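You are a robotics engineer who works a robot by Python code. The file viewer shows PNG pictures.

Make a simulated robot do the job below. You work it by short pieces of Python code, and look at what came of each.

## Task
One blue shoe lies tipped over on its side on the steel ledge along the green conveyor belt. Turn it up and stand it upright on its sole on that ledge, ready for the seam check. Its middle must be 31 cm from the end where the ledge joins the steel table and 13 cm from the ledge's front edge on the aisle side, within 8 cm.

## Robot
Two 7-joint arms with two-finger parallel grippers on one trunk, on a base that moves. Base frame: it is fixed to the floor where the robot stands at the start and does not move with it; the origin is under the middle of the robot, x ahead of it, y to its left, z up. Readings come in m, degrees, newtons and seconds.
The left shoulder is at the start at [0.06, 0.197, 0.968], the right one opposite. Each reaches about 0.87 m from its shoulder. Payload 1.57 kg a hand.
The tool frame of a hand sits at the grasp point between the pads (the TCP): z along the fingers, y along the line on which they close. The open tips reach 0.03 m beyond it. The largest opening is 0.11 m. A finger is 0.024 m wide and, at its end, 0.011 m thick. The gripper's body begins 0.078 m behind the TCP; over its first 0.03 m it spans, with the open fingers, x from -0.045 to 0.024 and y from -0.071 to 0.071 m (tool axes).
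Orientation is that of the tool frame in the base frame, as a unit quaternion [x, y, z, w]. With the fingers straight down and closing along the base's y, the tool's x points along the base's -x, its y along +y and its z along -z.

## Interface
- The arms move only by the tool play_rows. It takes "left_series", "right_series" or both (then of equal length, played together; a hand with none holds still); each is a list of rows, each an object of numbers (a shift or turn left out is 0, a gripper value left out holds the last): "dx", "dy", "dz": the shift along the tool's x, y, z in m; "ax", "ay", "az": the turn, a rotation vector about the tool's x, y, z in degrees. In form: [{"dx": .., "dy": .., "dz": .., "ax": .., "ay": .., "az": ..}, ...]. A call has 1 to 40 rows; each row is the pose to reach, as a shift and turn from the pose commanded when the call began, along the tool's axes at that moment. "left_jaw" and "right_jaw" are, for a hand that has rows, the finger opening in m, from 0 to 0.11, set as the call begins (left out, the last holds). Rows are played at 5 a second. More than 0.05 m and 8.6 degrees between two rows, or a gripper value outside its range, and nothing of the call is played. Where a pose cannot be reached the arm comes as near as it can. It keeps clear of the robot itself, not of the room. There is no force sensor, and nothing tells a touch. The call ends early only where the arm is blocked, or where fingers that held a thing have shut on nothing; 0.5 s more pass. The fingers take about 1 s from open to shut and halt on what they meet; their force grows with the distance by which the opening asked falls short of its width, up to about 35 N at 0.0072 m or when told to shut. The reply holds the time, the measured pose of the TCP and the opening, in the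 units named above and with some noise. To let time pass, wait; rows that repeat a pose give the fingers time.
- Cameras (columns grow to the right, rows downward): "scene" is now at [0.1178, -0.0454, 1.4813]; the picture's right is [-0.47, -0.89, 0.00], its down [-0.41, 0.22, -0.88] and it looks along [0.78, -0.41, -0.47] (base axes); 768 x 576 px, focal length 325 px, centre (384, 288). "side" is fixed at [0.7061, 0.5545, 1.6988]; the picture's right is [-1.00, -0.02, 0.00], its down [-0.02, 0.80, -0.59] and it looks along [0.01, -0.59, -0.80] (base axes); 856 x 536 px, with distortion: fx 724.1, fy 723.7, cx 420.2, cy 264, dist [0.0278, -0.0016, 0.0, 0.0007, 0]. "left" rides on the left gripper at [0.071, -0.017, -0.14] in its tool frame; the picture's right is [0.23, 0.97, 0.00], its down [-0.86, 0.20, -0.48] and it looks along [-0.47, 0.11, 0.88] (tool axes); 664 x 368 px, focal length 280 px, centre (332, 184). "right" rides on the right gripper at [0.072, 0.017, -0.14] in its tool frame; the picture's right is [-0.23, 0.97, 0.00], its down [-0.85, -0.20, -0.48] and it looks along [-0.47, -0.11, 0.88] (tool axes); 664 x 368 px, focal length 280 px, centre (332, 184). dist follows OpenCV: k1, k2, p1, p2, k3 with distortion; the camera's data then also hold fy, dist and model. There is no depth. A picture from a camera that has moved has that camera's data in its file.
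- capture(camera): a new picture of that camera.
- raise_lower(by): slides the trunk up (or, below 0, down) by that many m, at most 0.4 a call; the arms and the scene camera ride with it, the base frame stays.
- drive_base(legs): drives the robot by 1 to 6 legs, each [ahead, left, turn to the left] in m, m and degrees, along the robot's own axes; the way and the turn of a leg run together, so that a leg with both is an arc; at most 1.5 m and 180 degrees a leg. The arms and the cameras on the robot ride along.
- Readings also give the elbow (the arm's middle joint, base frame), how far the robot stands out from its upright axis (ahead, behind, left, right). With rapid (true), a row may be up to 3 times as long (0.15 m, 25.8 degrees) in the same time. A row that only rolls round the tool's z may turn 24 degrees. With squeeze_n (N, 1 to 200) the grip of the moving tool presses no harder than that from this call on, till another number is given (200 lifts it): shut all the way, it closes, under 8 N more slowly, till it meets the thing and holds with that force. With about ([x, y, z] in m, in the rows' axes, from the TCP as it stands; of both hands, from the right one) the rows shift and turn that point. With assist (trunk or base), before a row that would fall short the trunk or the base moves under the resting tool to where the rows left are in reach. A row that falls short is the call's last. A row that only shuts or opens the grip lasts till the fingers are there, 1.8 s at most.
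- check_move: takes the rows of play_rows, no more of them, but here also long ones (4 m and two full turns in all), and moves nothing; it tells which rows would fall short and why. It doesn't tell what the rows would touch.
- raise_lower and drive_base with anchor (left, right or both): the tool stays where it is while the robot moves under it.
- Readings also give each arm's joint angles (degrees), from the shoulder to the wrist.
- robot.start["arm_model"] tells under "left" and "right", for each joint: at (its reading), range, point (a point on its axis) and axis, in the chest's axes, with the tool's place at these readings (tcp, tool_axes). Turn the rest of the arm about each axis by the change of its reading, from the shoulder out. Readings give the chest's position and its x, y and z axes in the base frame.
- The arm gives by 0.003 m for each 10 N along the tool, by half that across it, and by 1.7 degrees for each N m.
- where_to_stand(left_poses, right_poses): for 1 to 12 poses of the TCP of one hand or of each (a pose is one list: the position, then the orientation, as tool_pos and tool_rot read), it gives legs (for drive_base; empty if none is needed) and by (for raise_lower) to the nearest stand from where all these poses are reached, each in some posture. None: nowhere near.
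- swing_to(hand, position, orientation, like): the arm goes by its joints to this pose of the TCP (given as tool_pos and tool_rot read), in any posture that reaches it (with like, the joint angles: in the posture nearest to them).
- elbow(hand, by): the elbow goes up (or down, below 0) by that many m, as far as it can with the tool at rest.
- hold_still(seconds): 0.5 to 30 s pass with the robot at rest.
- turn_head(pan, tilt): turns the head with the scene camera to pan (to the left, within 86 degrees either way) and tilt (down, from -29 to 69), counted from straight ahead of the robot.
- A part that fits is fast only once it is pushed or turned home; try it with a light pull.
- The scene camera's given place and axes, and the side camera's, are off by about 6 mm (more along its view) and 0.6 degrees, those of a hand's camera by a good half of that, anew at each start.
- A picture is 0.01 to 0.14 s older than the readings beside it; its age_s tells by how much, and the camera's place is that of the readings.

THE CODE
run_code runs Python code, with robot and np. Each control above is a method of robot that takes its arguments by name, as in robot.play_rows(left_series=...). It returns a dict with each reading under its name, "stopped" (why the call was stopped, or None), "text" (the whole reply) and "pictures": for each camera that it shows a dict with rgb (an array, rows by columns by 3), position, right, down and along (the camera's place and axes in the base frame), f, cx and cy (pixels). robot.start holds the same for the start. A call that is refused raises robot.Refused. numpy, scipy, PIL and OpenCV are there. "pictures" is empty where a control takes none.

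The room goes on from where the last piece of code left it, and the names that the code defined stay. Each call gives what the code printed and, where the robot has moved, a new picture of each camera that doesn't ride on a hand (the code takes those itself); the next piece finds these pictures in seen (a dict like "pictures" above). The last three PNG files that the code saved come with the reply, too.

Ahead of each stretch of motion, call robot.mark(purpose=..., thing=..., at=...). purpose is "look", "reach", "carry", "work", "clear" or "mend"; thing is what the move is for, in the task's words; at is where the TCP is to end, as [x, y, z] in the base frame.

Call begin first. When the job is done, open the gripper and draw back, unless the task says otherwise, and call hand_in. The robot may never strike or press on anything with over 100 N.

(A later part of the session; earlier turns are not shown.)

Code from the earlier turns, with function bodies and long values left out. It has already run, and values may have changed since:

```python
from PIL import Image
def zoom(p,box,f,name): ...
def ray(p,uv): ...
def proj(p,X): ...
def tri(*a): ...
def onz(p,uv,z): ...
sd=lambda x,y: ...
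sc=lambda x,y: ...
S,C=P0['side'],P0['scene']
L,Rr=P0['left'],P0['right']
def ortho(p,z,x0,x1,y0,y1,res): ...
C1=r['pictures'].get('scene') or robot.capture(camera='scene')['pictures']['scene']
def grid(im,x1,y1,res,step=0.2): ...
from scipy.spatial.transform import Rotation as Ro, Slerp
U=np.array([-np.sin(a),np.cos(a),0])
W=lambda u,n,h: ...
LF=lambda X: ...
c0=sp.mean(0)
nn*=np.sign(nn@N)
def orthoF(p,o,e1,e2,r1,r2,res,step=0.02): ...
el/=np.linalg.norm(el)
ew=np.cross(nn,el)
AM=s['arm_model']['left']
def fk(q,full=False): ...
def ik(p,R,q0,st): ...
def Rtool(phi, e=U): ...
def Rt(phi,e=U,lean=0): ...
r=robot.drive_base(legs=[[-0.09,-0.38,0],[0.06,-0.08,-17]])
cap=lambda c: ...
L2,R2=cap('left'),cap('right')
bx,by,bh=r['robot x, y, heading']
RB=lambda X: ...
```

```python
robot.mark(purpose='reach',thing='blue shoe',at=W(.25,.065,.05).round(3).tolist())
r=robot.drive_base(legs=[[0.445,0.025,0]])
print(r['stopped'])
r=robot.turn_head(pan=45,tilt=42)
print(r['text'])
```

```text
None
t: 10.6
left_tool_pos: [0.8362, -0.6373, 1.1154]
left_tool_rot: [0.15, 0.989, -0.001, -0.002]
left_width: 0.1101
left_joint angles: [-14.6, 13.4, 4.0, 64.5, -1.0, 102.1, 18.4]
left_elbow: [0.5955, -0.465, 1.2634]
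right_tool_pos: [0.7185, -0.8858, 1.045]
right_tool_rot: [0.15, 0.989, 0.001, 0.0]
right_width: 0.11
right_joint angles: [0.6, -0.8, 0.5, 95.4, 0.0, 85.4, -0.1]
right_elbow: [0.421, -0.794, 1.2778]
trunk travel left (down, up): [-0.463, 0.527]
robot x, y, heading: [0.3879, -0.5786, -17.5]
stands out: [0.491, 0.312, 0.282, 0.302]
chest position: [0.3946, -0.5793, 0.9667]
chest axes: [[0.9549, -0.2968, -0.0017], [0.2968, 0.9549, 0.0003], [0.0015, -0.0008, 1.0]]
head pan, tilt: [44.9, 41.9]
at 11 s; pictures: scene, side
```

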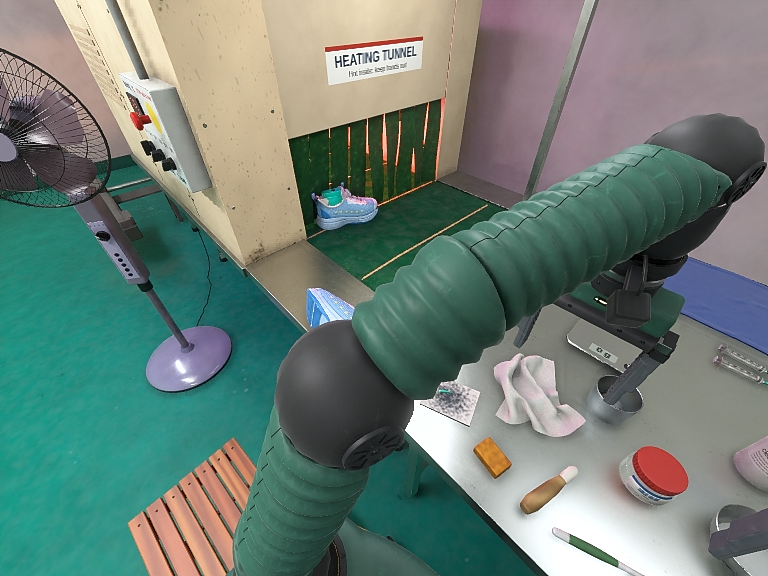

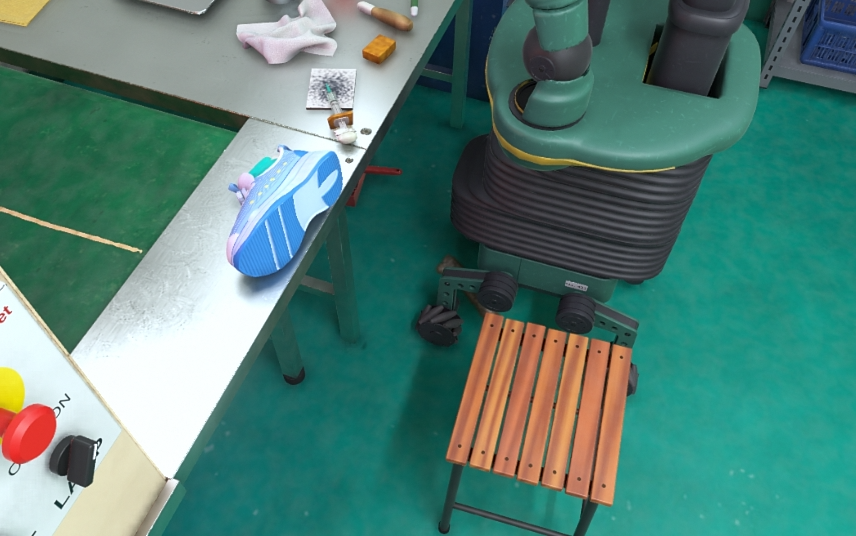

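```python
from scipy.interpolate import PchipInterpolator
from scipy.spatial.transform import RotationSpline
def pose(r): return np.array(r['left_tool_pos']),Ro.from_quat(r['left_tool_rot']).as_matrix()
cur=pose(r)
def path(wps,v=0.035,w=6.0,nmin=3):
    ps=np.array([cur[0]]+[p for p,_ in wps]);Rs=Ro.from_matrix([cur[1]]+[R for _,R in wps])
    d=np.maximum(np.linalg.norm(np.diff(ps,axis=0),axis=1)/v,np.degrees((Rs[:-1].inv()*Rs[1:]).magnitude())/w)
    t=np.r_[0,np.cumsum(d)];n=max(nmin,int(np.ceil(t[-1]*1.2)))
    x=np.arange(1,n+1)/n;x=0.5*x+0.5*(3*x*x-2*x**3);tt=np.minimum(x*t[-1],t[-1])
    return list(zip(PchipInterpolator(t,ps)(tt),Slerp(t,Rs)(tt).as_matrix()))
def rows(ps):
    out=[]
    for p,R in ps:
        d=cur[1].T@(p-cur[0]);a=Ro.from_matrix(cur[1].T@R).as_rotvec(degrees=True)
        out.append(dict(zip(['dx','dy','dz','ax','ay','az'],map(float,np.r_[d,a]))))
    return out
def play(ps,**k):
    global cur,r
    r=robot.play_rows(left_series=rows(ps),**k)
    m=pose(r);cur=ps[-1] if r['stopped'] is None else m
    print('stopped',r['stopped'],'tcp',LF(m[0]),'err',m[0]-ps[-1][0],np.degrees(Ro.from_matrix(m[1].T@ps[-1][1]).magnitude()).round(2),'w',r['left_width'],r['left_joint angles'],r['chest position'])
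SF=np.stack([el,nn,ew],1)
if ew[2]<0: ew=-ew;SF[:,2]=ew
SH=lambda s_,h_,w_:c0+SF@np.array([s_,h_,w_])
Rg=Rt(-9,el,0);print(Rg,SF)
ps=path([(W(.05,.10,.245),Slerp([0,1],Ro.from_matrix([cur[1],Rg]))(0.7).as_matrix()),(SH(.05,.047,.115),Rg)])
ck=robot.check_move(left_series=rows(ps));print(len(ps),ck['text'])
```

```text
[[-0.4352 -0.8893 -0.1408]
 [-0.9003  0.4298  0.0681]
 [ 0.      0.1564 -0.9877]] [[ 0.4352  0.889   0.1422]
 [ 0.9003 -0.4297 -0.0687]
 [-0.     -0.1579  0.9875]]
19 every row is in reach
at 11 s; pictures: scene, side
```

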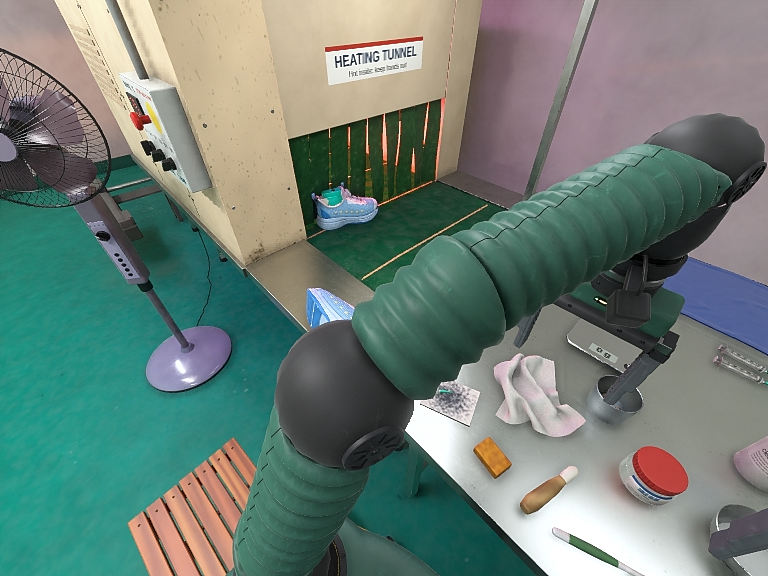

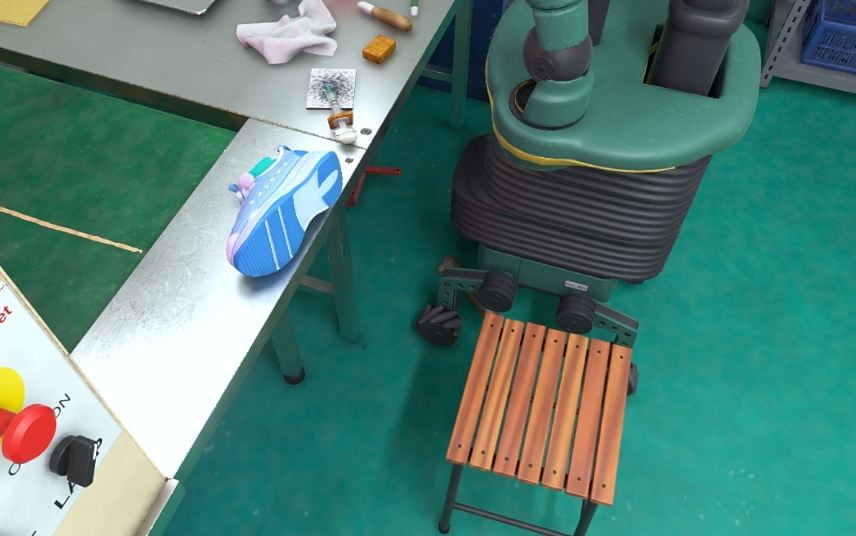

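```python
robot.mark(purpose='reach',thing='blue shoe',at=ps[-1][0].round(3).tolist())
play(ps,left_jaw=0.11)
L3=cap('left');S3=cap('side');C3=cap('scene')
zoom(L3,(0,0,664,368),2,'l.png');zoom(C3,(260,230,440,400),5,'b.png');zoom(S3,(130,0,430,300),3,'a.png')
```

```text
stopped None tcp [0.2362 0.085  0.1599] err [0.002  0.004  0.0045] 0.24 w 0.1101 [33.2, 45.8, -22.8, 43.7, 8.7, 97.4, 32.3] [0.394, -0.5775, 0.9678]
at 16 s; pictures: scene, side, l.png, b.png, a.png
```

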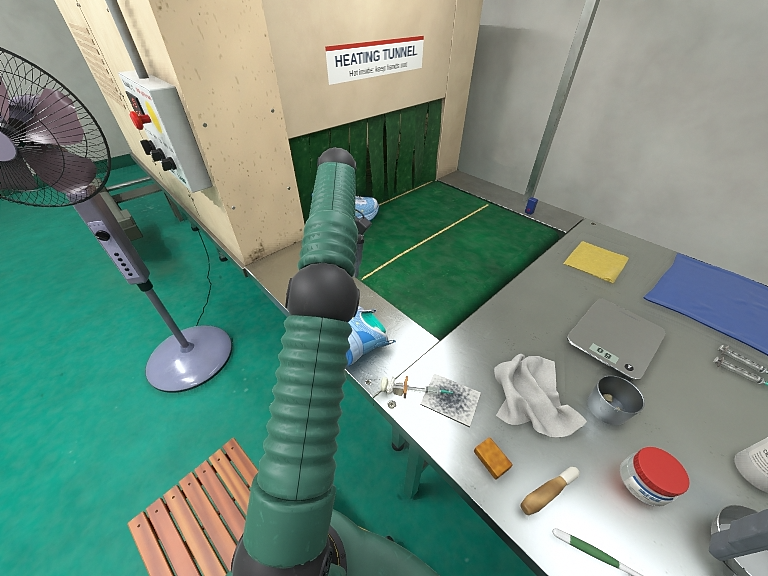

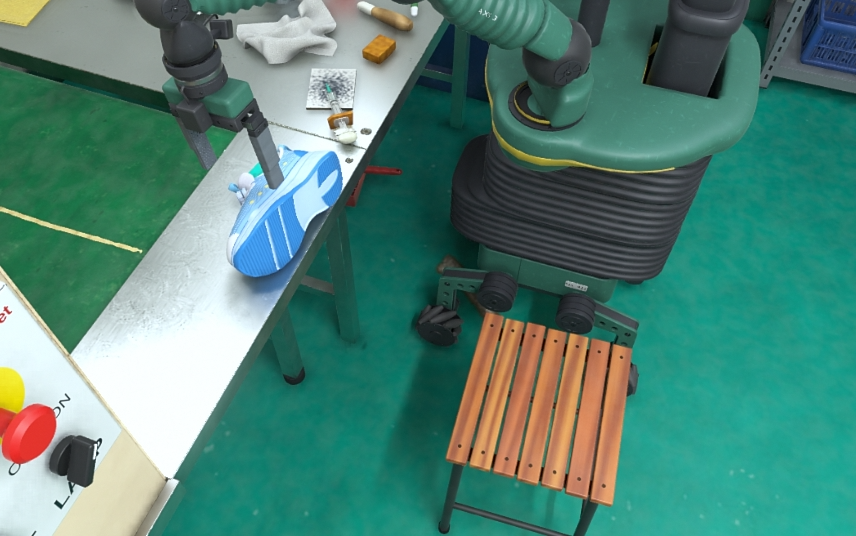

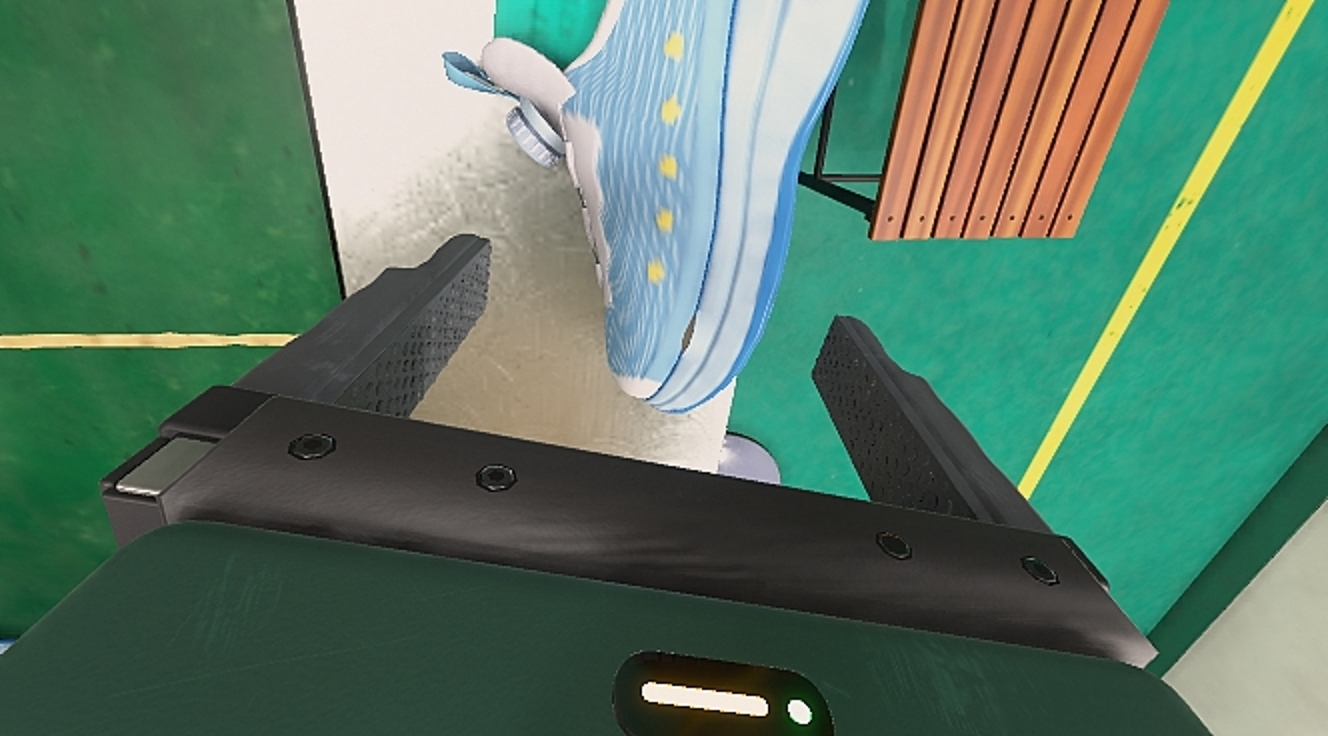

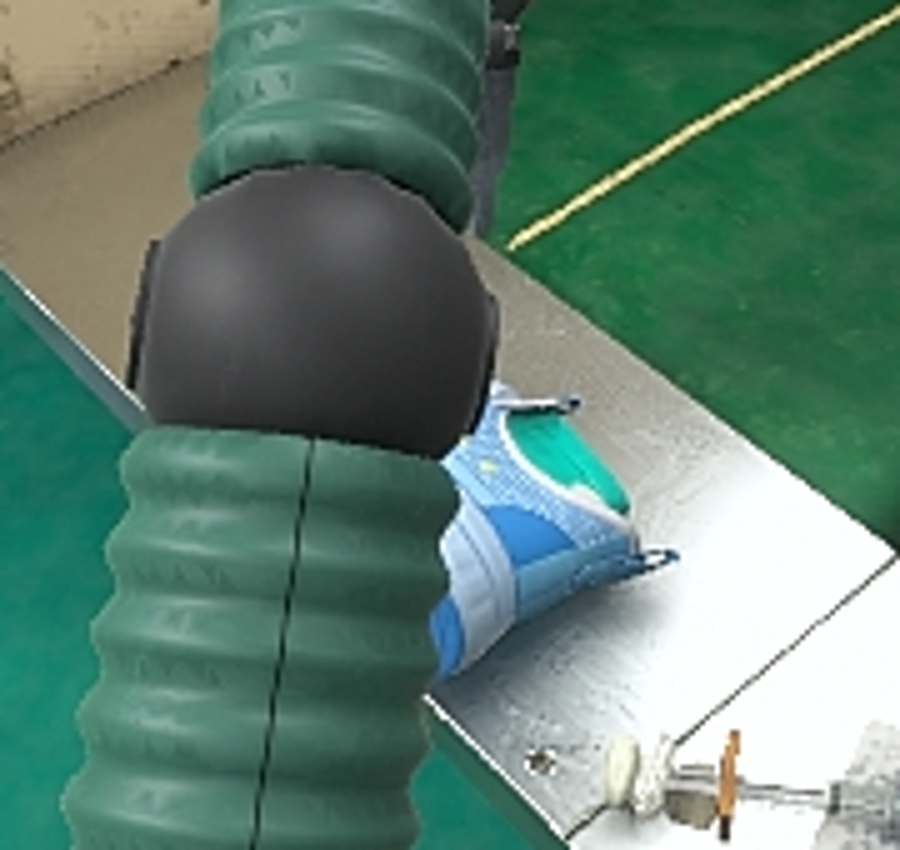

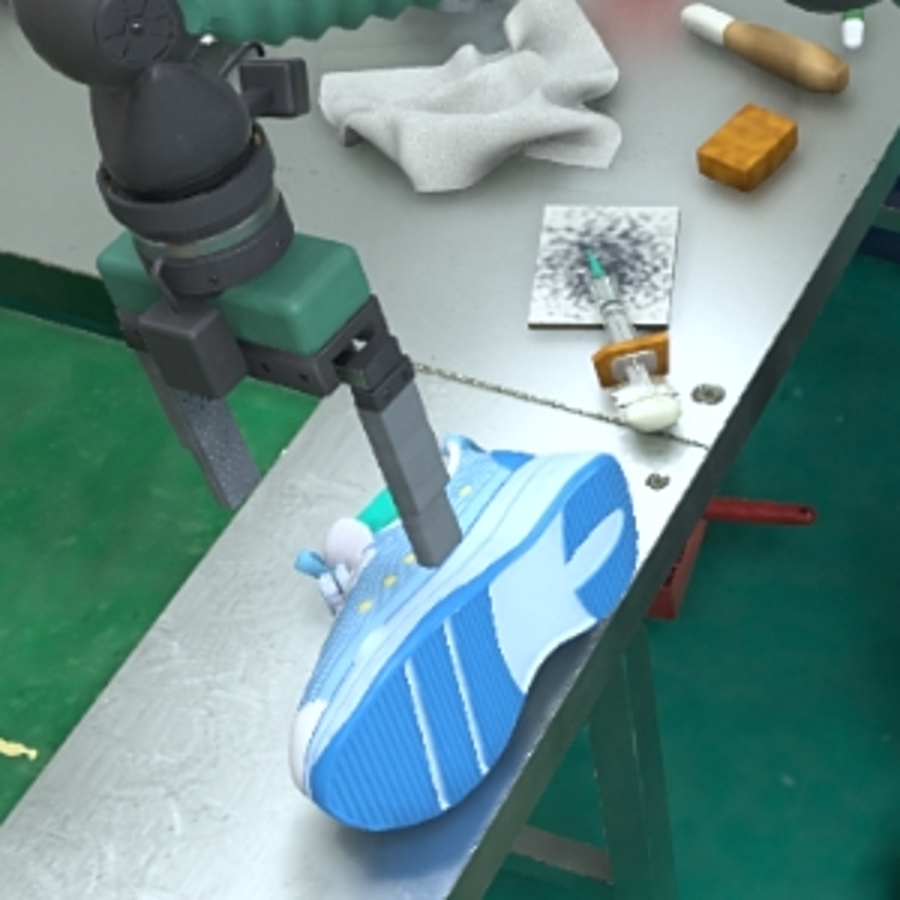

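```python
SC=lambda X:(np.asarray(X)-c0)@SF
h2=lambda x,y:(x/2-.5,y/2-.5)
print('tcp',SC(pose(r)[0]),'cam',SC(L3['position']))
for a_,b_ in [((288,489),(656,271)),((321,456),(665,219)),((347,426),(668,166)),((370,398),(671,111)),((396,365),(673,45)),((200,420),(446,56)),((252,372),(490,42))]:
    X,e=tri((S,sd(*a_)),(L3,h2(*b_)));print(SC(X),round(e[0],4))
p,R=pose(r)
tips=np.array([p+R@np.array([x,y,0.03]) for y in(.055,.066,-.055) for x in(-.012,.012)])
print((proj(S3,tips)+.5-[130,0])*3);print((proj(L3,tips)+.5)*2)
for z in (0.8,0.81):print([LF(onz(L3,h2(*u),z)) for u in [(294,0),(344,290),(737,380),(718,470)]])
Image.fromarray(orthoF(L3,c0,el,nn,(-.08,.18),(-.04,.17),0.00025,0.01)).save('a.png')
```

```text
tcp [0.0545 0.0464 0.1195] cam [-0.0175  0.0634  0.2607]
[0.0551 0.0515 0.0433] 0.0004
[0.0344 0.0525 0.0408] 0.0001
[0.0152 0.0555 0.0378] 0.0002
[-0.0033  0.0588  0.0348] 0.0003
[-0.0244  0.0626  0.032 ] 0.0008
[ 0.0011  0.1536 -0.0019] 0.001
[-0.0102  0.1282  0.0217] 0.0012
[[423.7993 582.7611]
 [452.4732 548.8049]
 [442.9058 588.2529]
 [471.4562 554.0874]
 [240.9588 530.1847]
 [270.7299 498.1979]]
[[811.57   381.5852]
 [836.807  320.5608]
 [840.9311 387.7156]
 [867.7622 327.4453]
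 [497.2199 315.9519]
 [503.9852 246.5404]]
[array([ 0.1599,  0.2293, -0.007 ]), array([ 0.2915,  0.2298, -0.007 ]), array([ 0.3422, -0.0003, -0.007 ]), array([ 0.4188, -0.0002, -0.007 ])]
[array([0.1599, 0.2256, 0.003 ]), array([0.2872, 0.2261, 0.003 ]), array([0.3362, 0.0035, 0.003 ]), array([0.4102, 0.0036, 0.003 ])]
at 16 s; pictures: a.png
```

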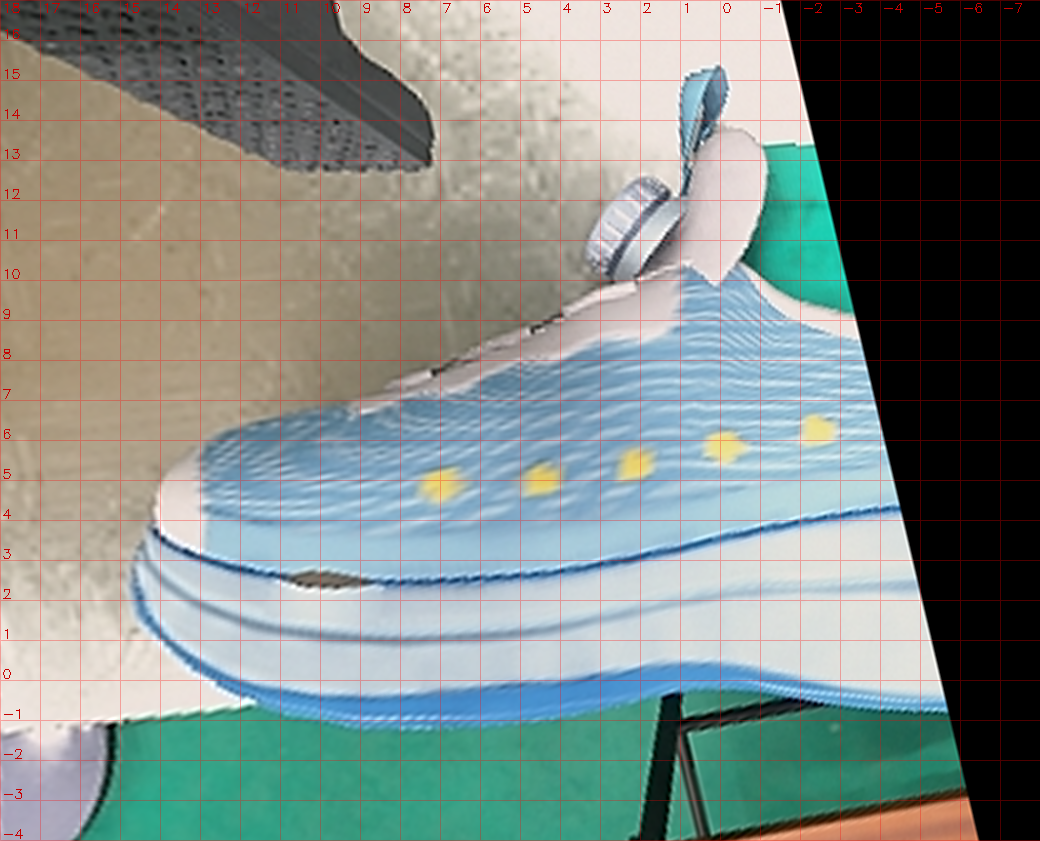

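```python
def meas(n=4):
    rs=[pose(robot.capture(camera='left')) for _ in range(n)]
    return np.mean([p for p,_ in rs],0),Ro.from_matrix([R for _,R in rs]).mean().as_matrix()
try: m=meas()
except Exception as e: print(e);m=pose(r)
print(SC(m[0]));cur=(m[0],cur[1])
G=SH(.056,.046,.012)
robot.mark(purpose='reach',thing='blue shoe',at=G.round(3).tolist())
play(path([(G,Rg)],v=0.02))
L4=cap('left');zoom(L4,(0,0,664,368),2,'l.png')
if r['stopped'] is None and np.linalg.norm(pose(r)[0]-G)<0.005:
    play([cur],left_jaw=0.0)
    L5=cap('left');zoom(L5,(0,0,664,368),2,'r.png')
S5=cap('side');zoom(S5,(130,30,430,330),3,'a.png')
```

```text
'left_tool_pos'
[0.0545 0.0464 0.1195]
stopped None tcp [0.2364 0.0691 0.0546] err [ 0.0001 -0.0035  0.0008] 0.24 w 0.1101 [31.0, 44.5, -22.6, 66.4, 8.6, 76.4, 31.0] [0.394, -0.5775, 0.9678]
stopped None tcp [0.2382 0.067  0.0562] err [-0.0013 -0.0011  0.0024] 0.2 w 0.0866 [30.9, 44.5, -22.7, 66.3, 8.3, 76.5, 31.0] [0.3932, -0.5765, 0.9672]
at 19 s; pictures: scene, side, l.png, r.png, a.png
```

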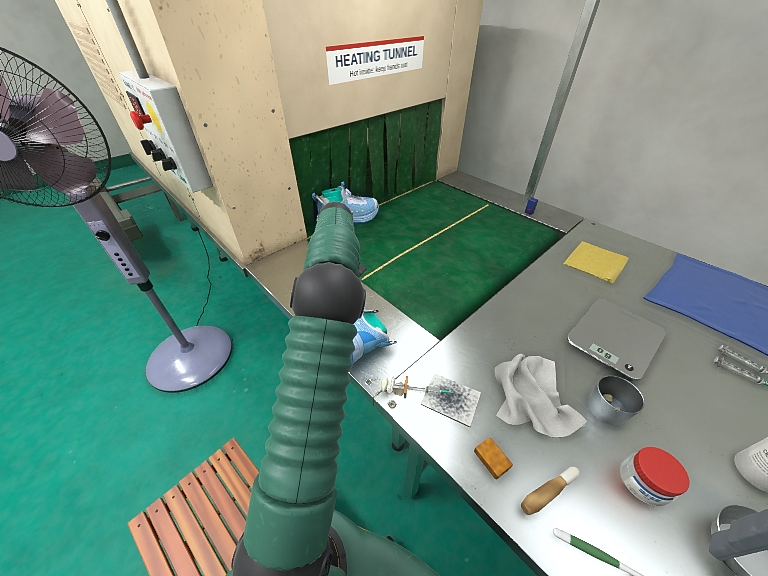

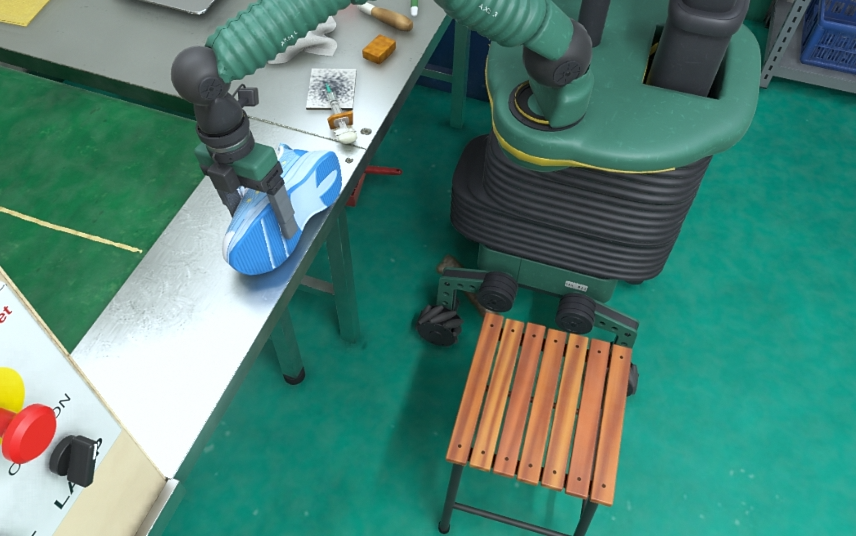

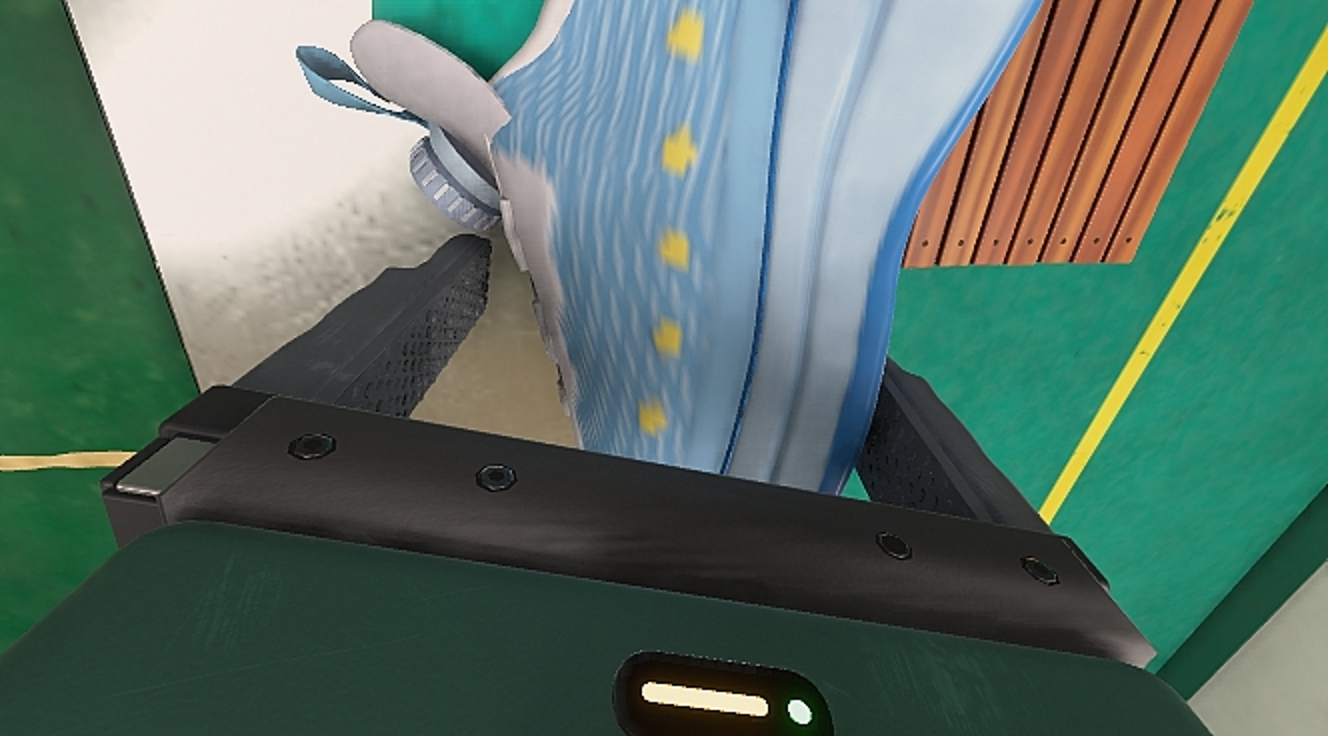

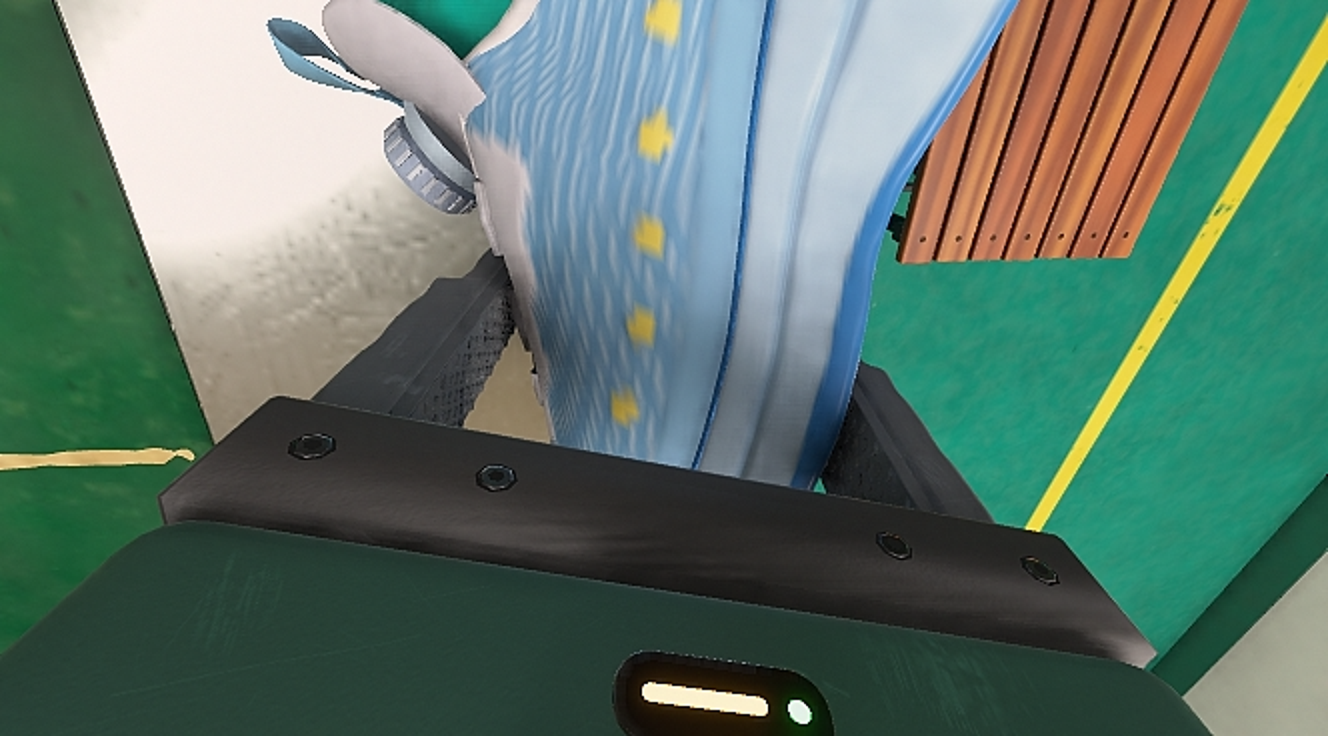

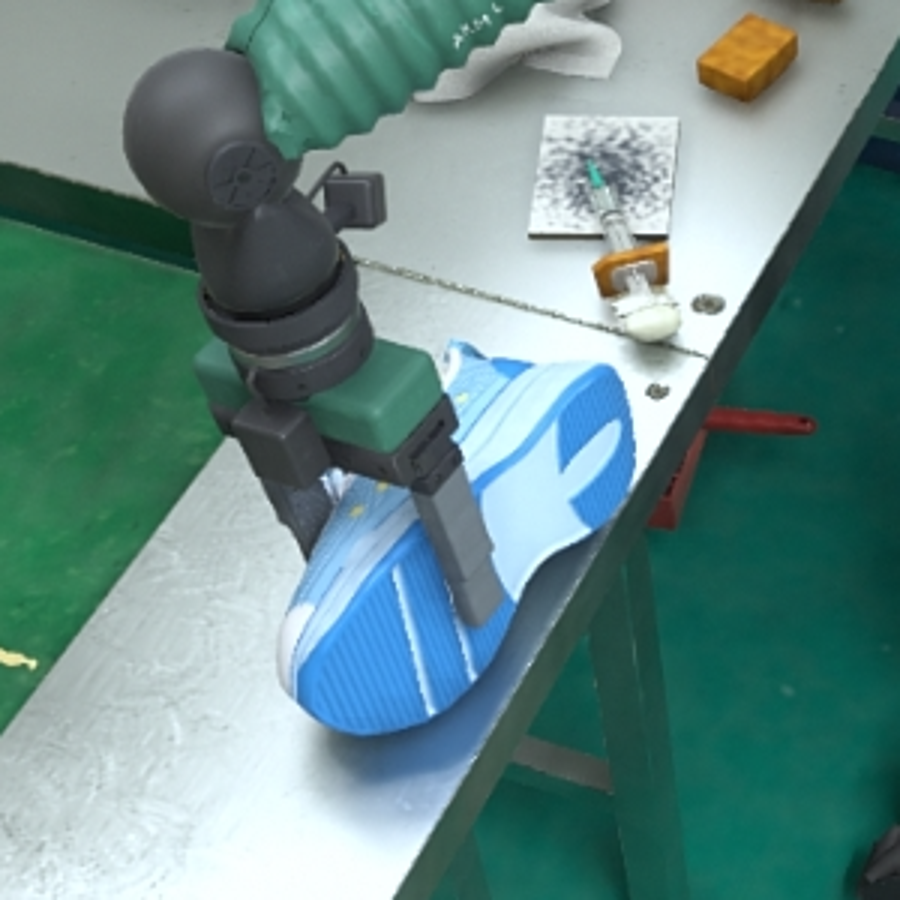

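```python
Gp,GR=cur
Et=np.array([0,.044,.063])
E0=LF(Gp+GR@Et);print(E0)
def atE(u,n,h,phi,e=U):
    R=Rt(phi,e/np.linalg.norm(e));return W(u,n,h)-R@Et,R
wps=[atE(E0[0]+.008,E0[1]+.018,E0[2]+.025,-4,el),atE(.30,.11,.035,30,el+U),atE(.355,.183,.02,62)]
ps=path(wps,v=0.016,w=4.5)
for p,R in ps: print(LF(p+R@Et),end=' ')
ck=robot.check_move(left_series=rows(ps));print(len(ps),ck['text'])
if 'every row is in reach' in ck['text']:
    robot.mark(purpose='carry',thing='blue shoe',at=atE(.355,.183,0,62)[0].round(3).tolist())
    play(ps)
    L6=cap('left');zoom(L6,(0,0,664,368),2,'l.png')
    S6=cap('side');zoom(S6,(80,100,380,400),3,'a.png')
    C6=cap('scene');zoom(C6,(250,210,430,380),5,'b.png')
```

```text
[ 0.246   0.015  -0.0015]
[0.2475 0.019  0.0052] [0.2496 0.0239 0.0131] [0.2522 0.0295 0.0206] [0.2552 0.0363 0.0244] [0.2589 0.0446 0.0266] [0.2634 0.0533 0.0287] [0.2687 0.0625 0.0308] [0.2747 0.072  0.0325] [0.2812 0.0818 0.0339] [0.288  0.0918 0.0349] [0.2949 0.1021 0.0352] [0.3016 0.1125 0.0349] [0.3086 0.1228 0.0341] [0.3156 0.1327 0.0329] [0.3225 0.1422 0.0314] [0.3291 0.1511 0.0297] [0.3354 0.1593 0.0278] [0.3413 0.1667 0.0257] [0.3466 0.1731 0.0237] [0.3512 0.1786 0.0217] [0.355 0.183 0.02 ] 21 every row is in reach
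stopped stopped in row 21 (left hand): the held thing left the tool; the commanded pose is now the measured one tcp [0.3523 0.1476 0.0881] err [-0.0012 -0.0024 -0.0003] 0.3 w 0.0183 [70.7, 50.4, 8.6, 70.7, 68.4, 54.3, -19.6] [0.3936, -0.5762, 0.9672]
at 24 s; pictures: scene, side, l.png, a.png, b.png
```

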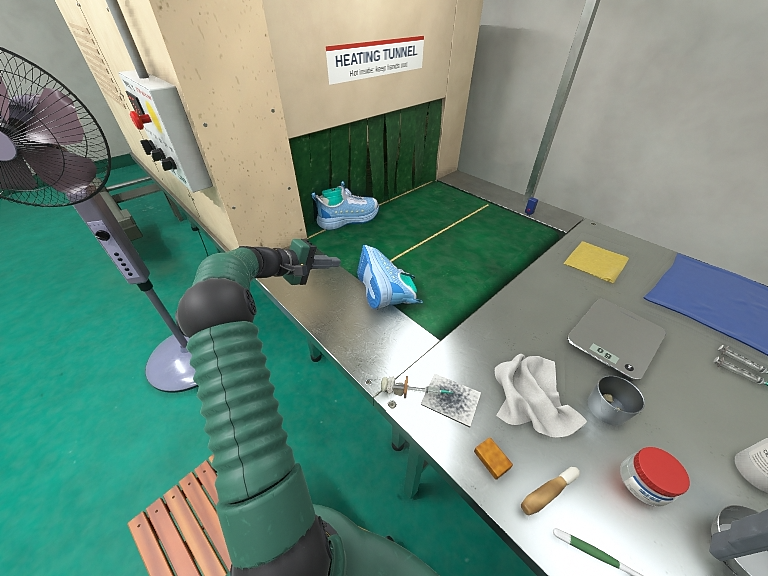

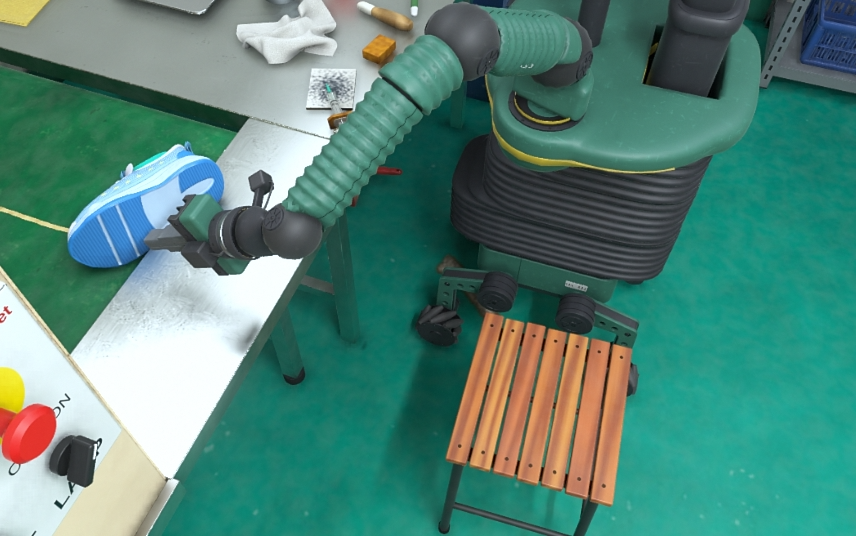

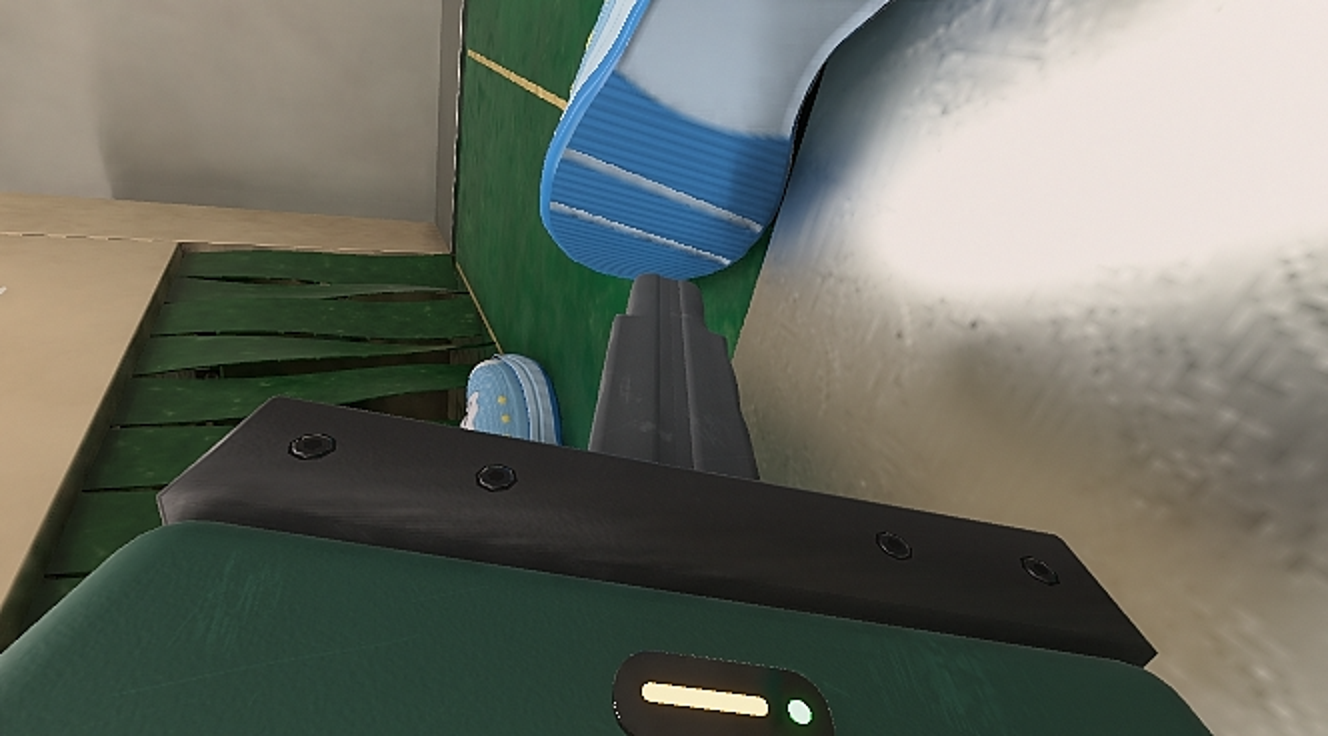

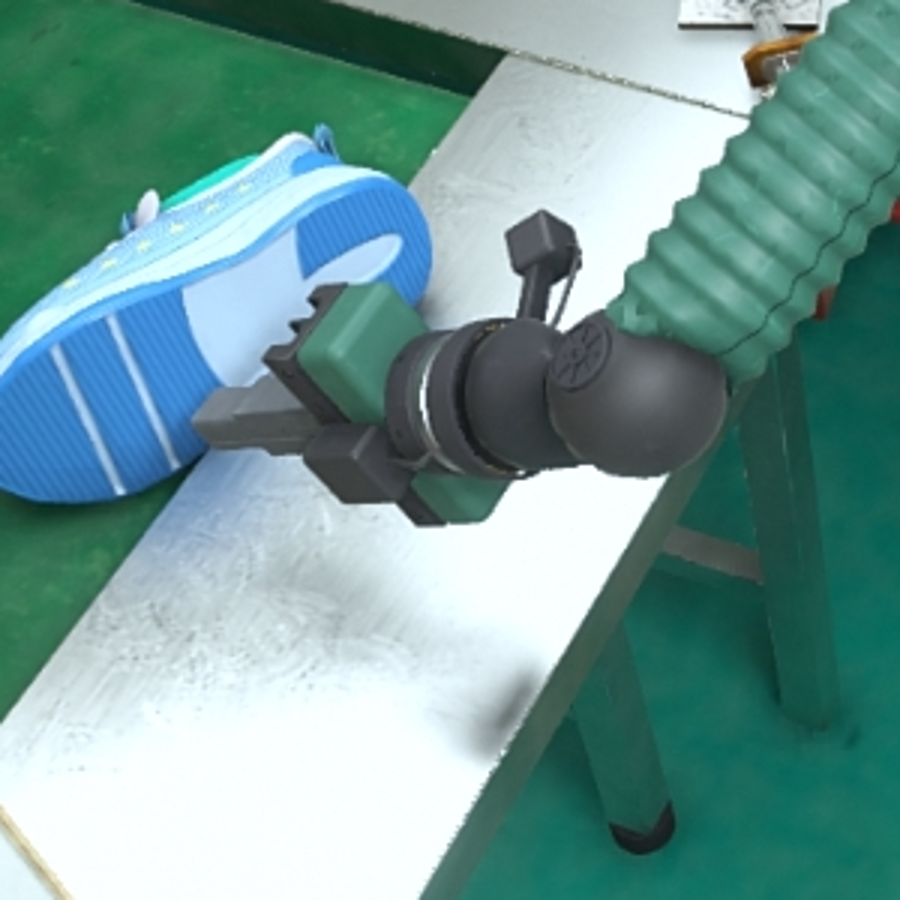

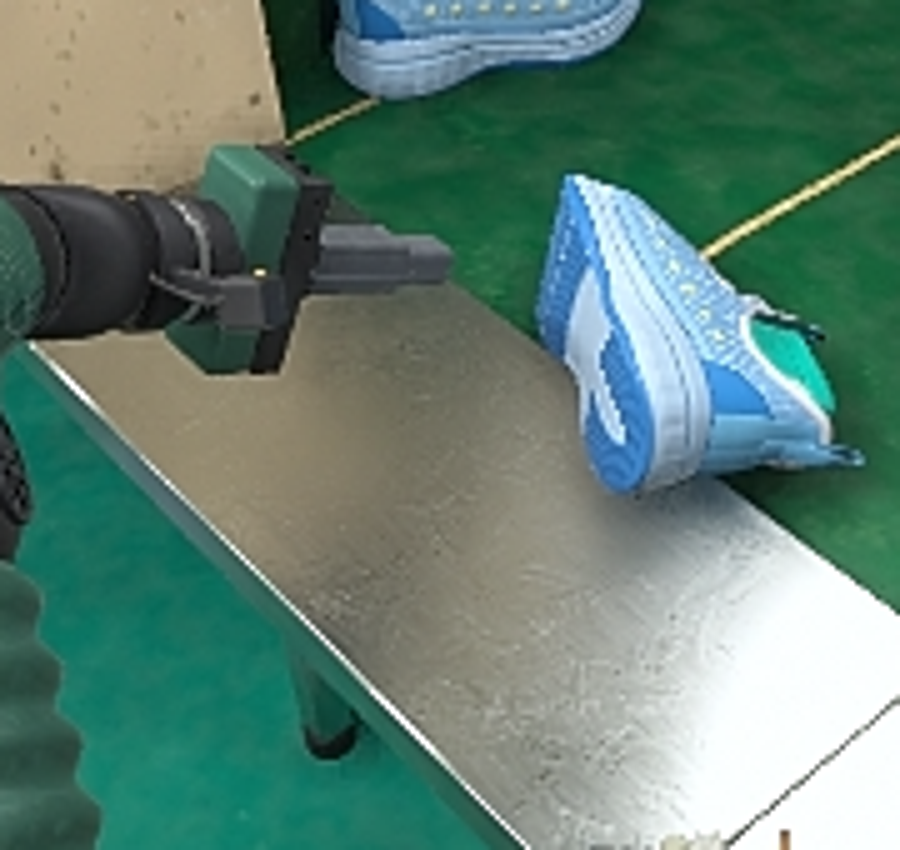

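```python
def avg(c,n=6):
    ps=[cap(c) for _ in range(n)];p=dict(ps[0]);p['rgb']=np.mean([q['rgb'] for q in ps],0).round().astype(np.uint8)
    for k in('position','right','down','along'):p[k]=np.mean([q[k] for q in ps],0)
    return p
S7,C7,L7=avg('side'),avg('scene'),avg('left')
print(np.abs(S7['rgb'][140:280,60:230].astype(int)-S6['rgb'][140:280,60:230]).mean(),LF(L7['position']))
zoom(S7,(55,125,245,285),6,'a.png');zoom(C7,(345,235,435,320),12,'b.png');zoom(L7,(230,0,470,160),5,'l.png')
```

```text
0.6059243697478992 [0.2799 0.0333 0.1689]
at 24 s; pictures: a.png, b.png, l.png
```

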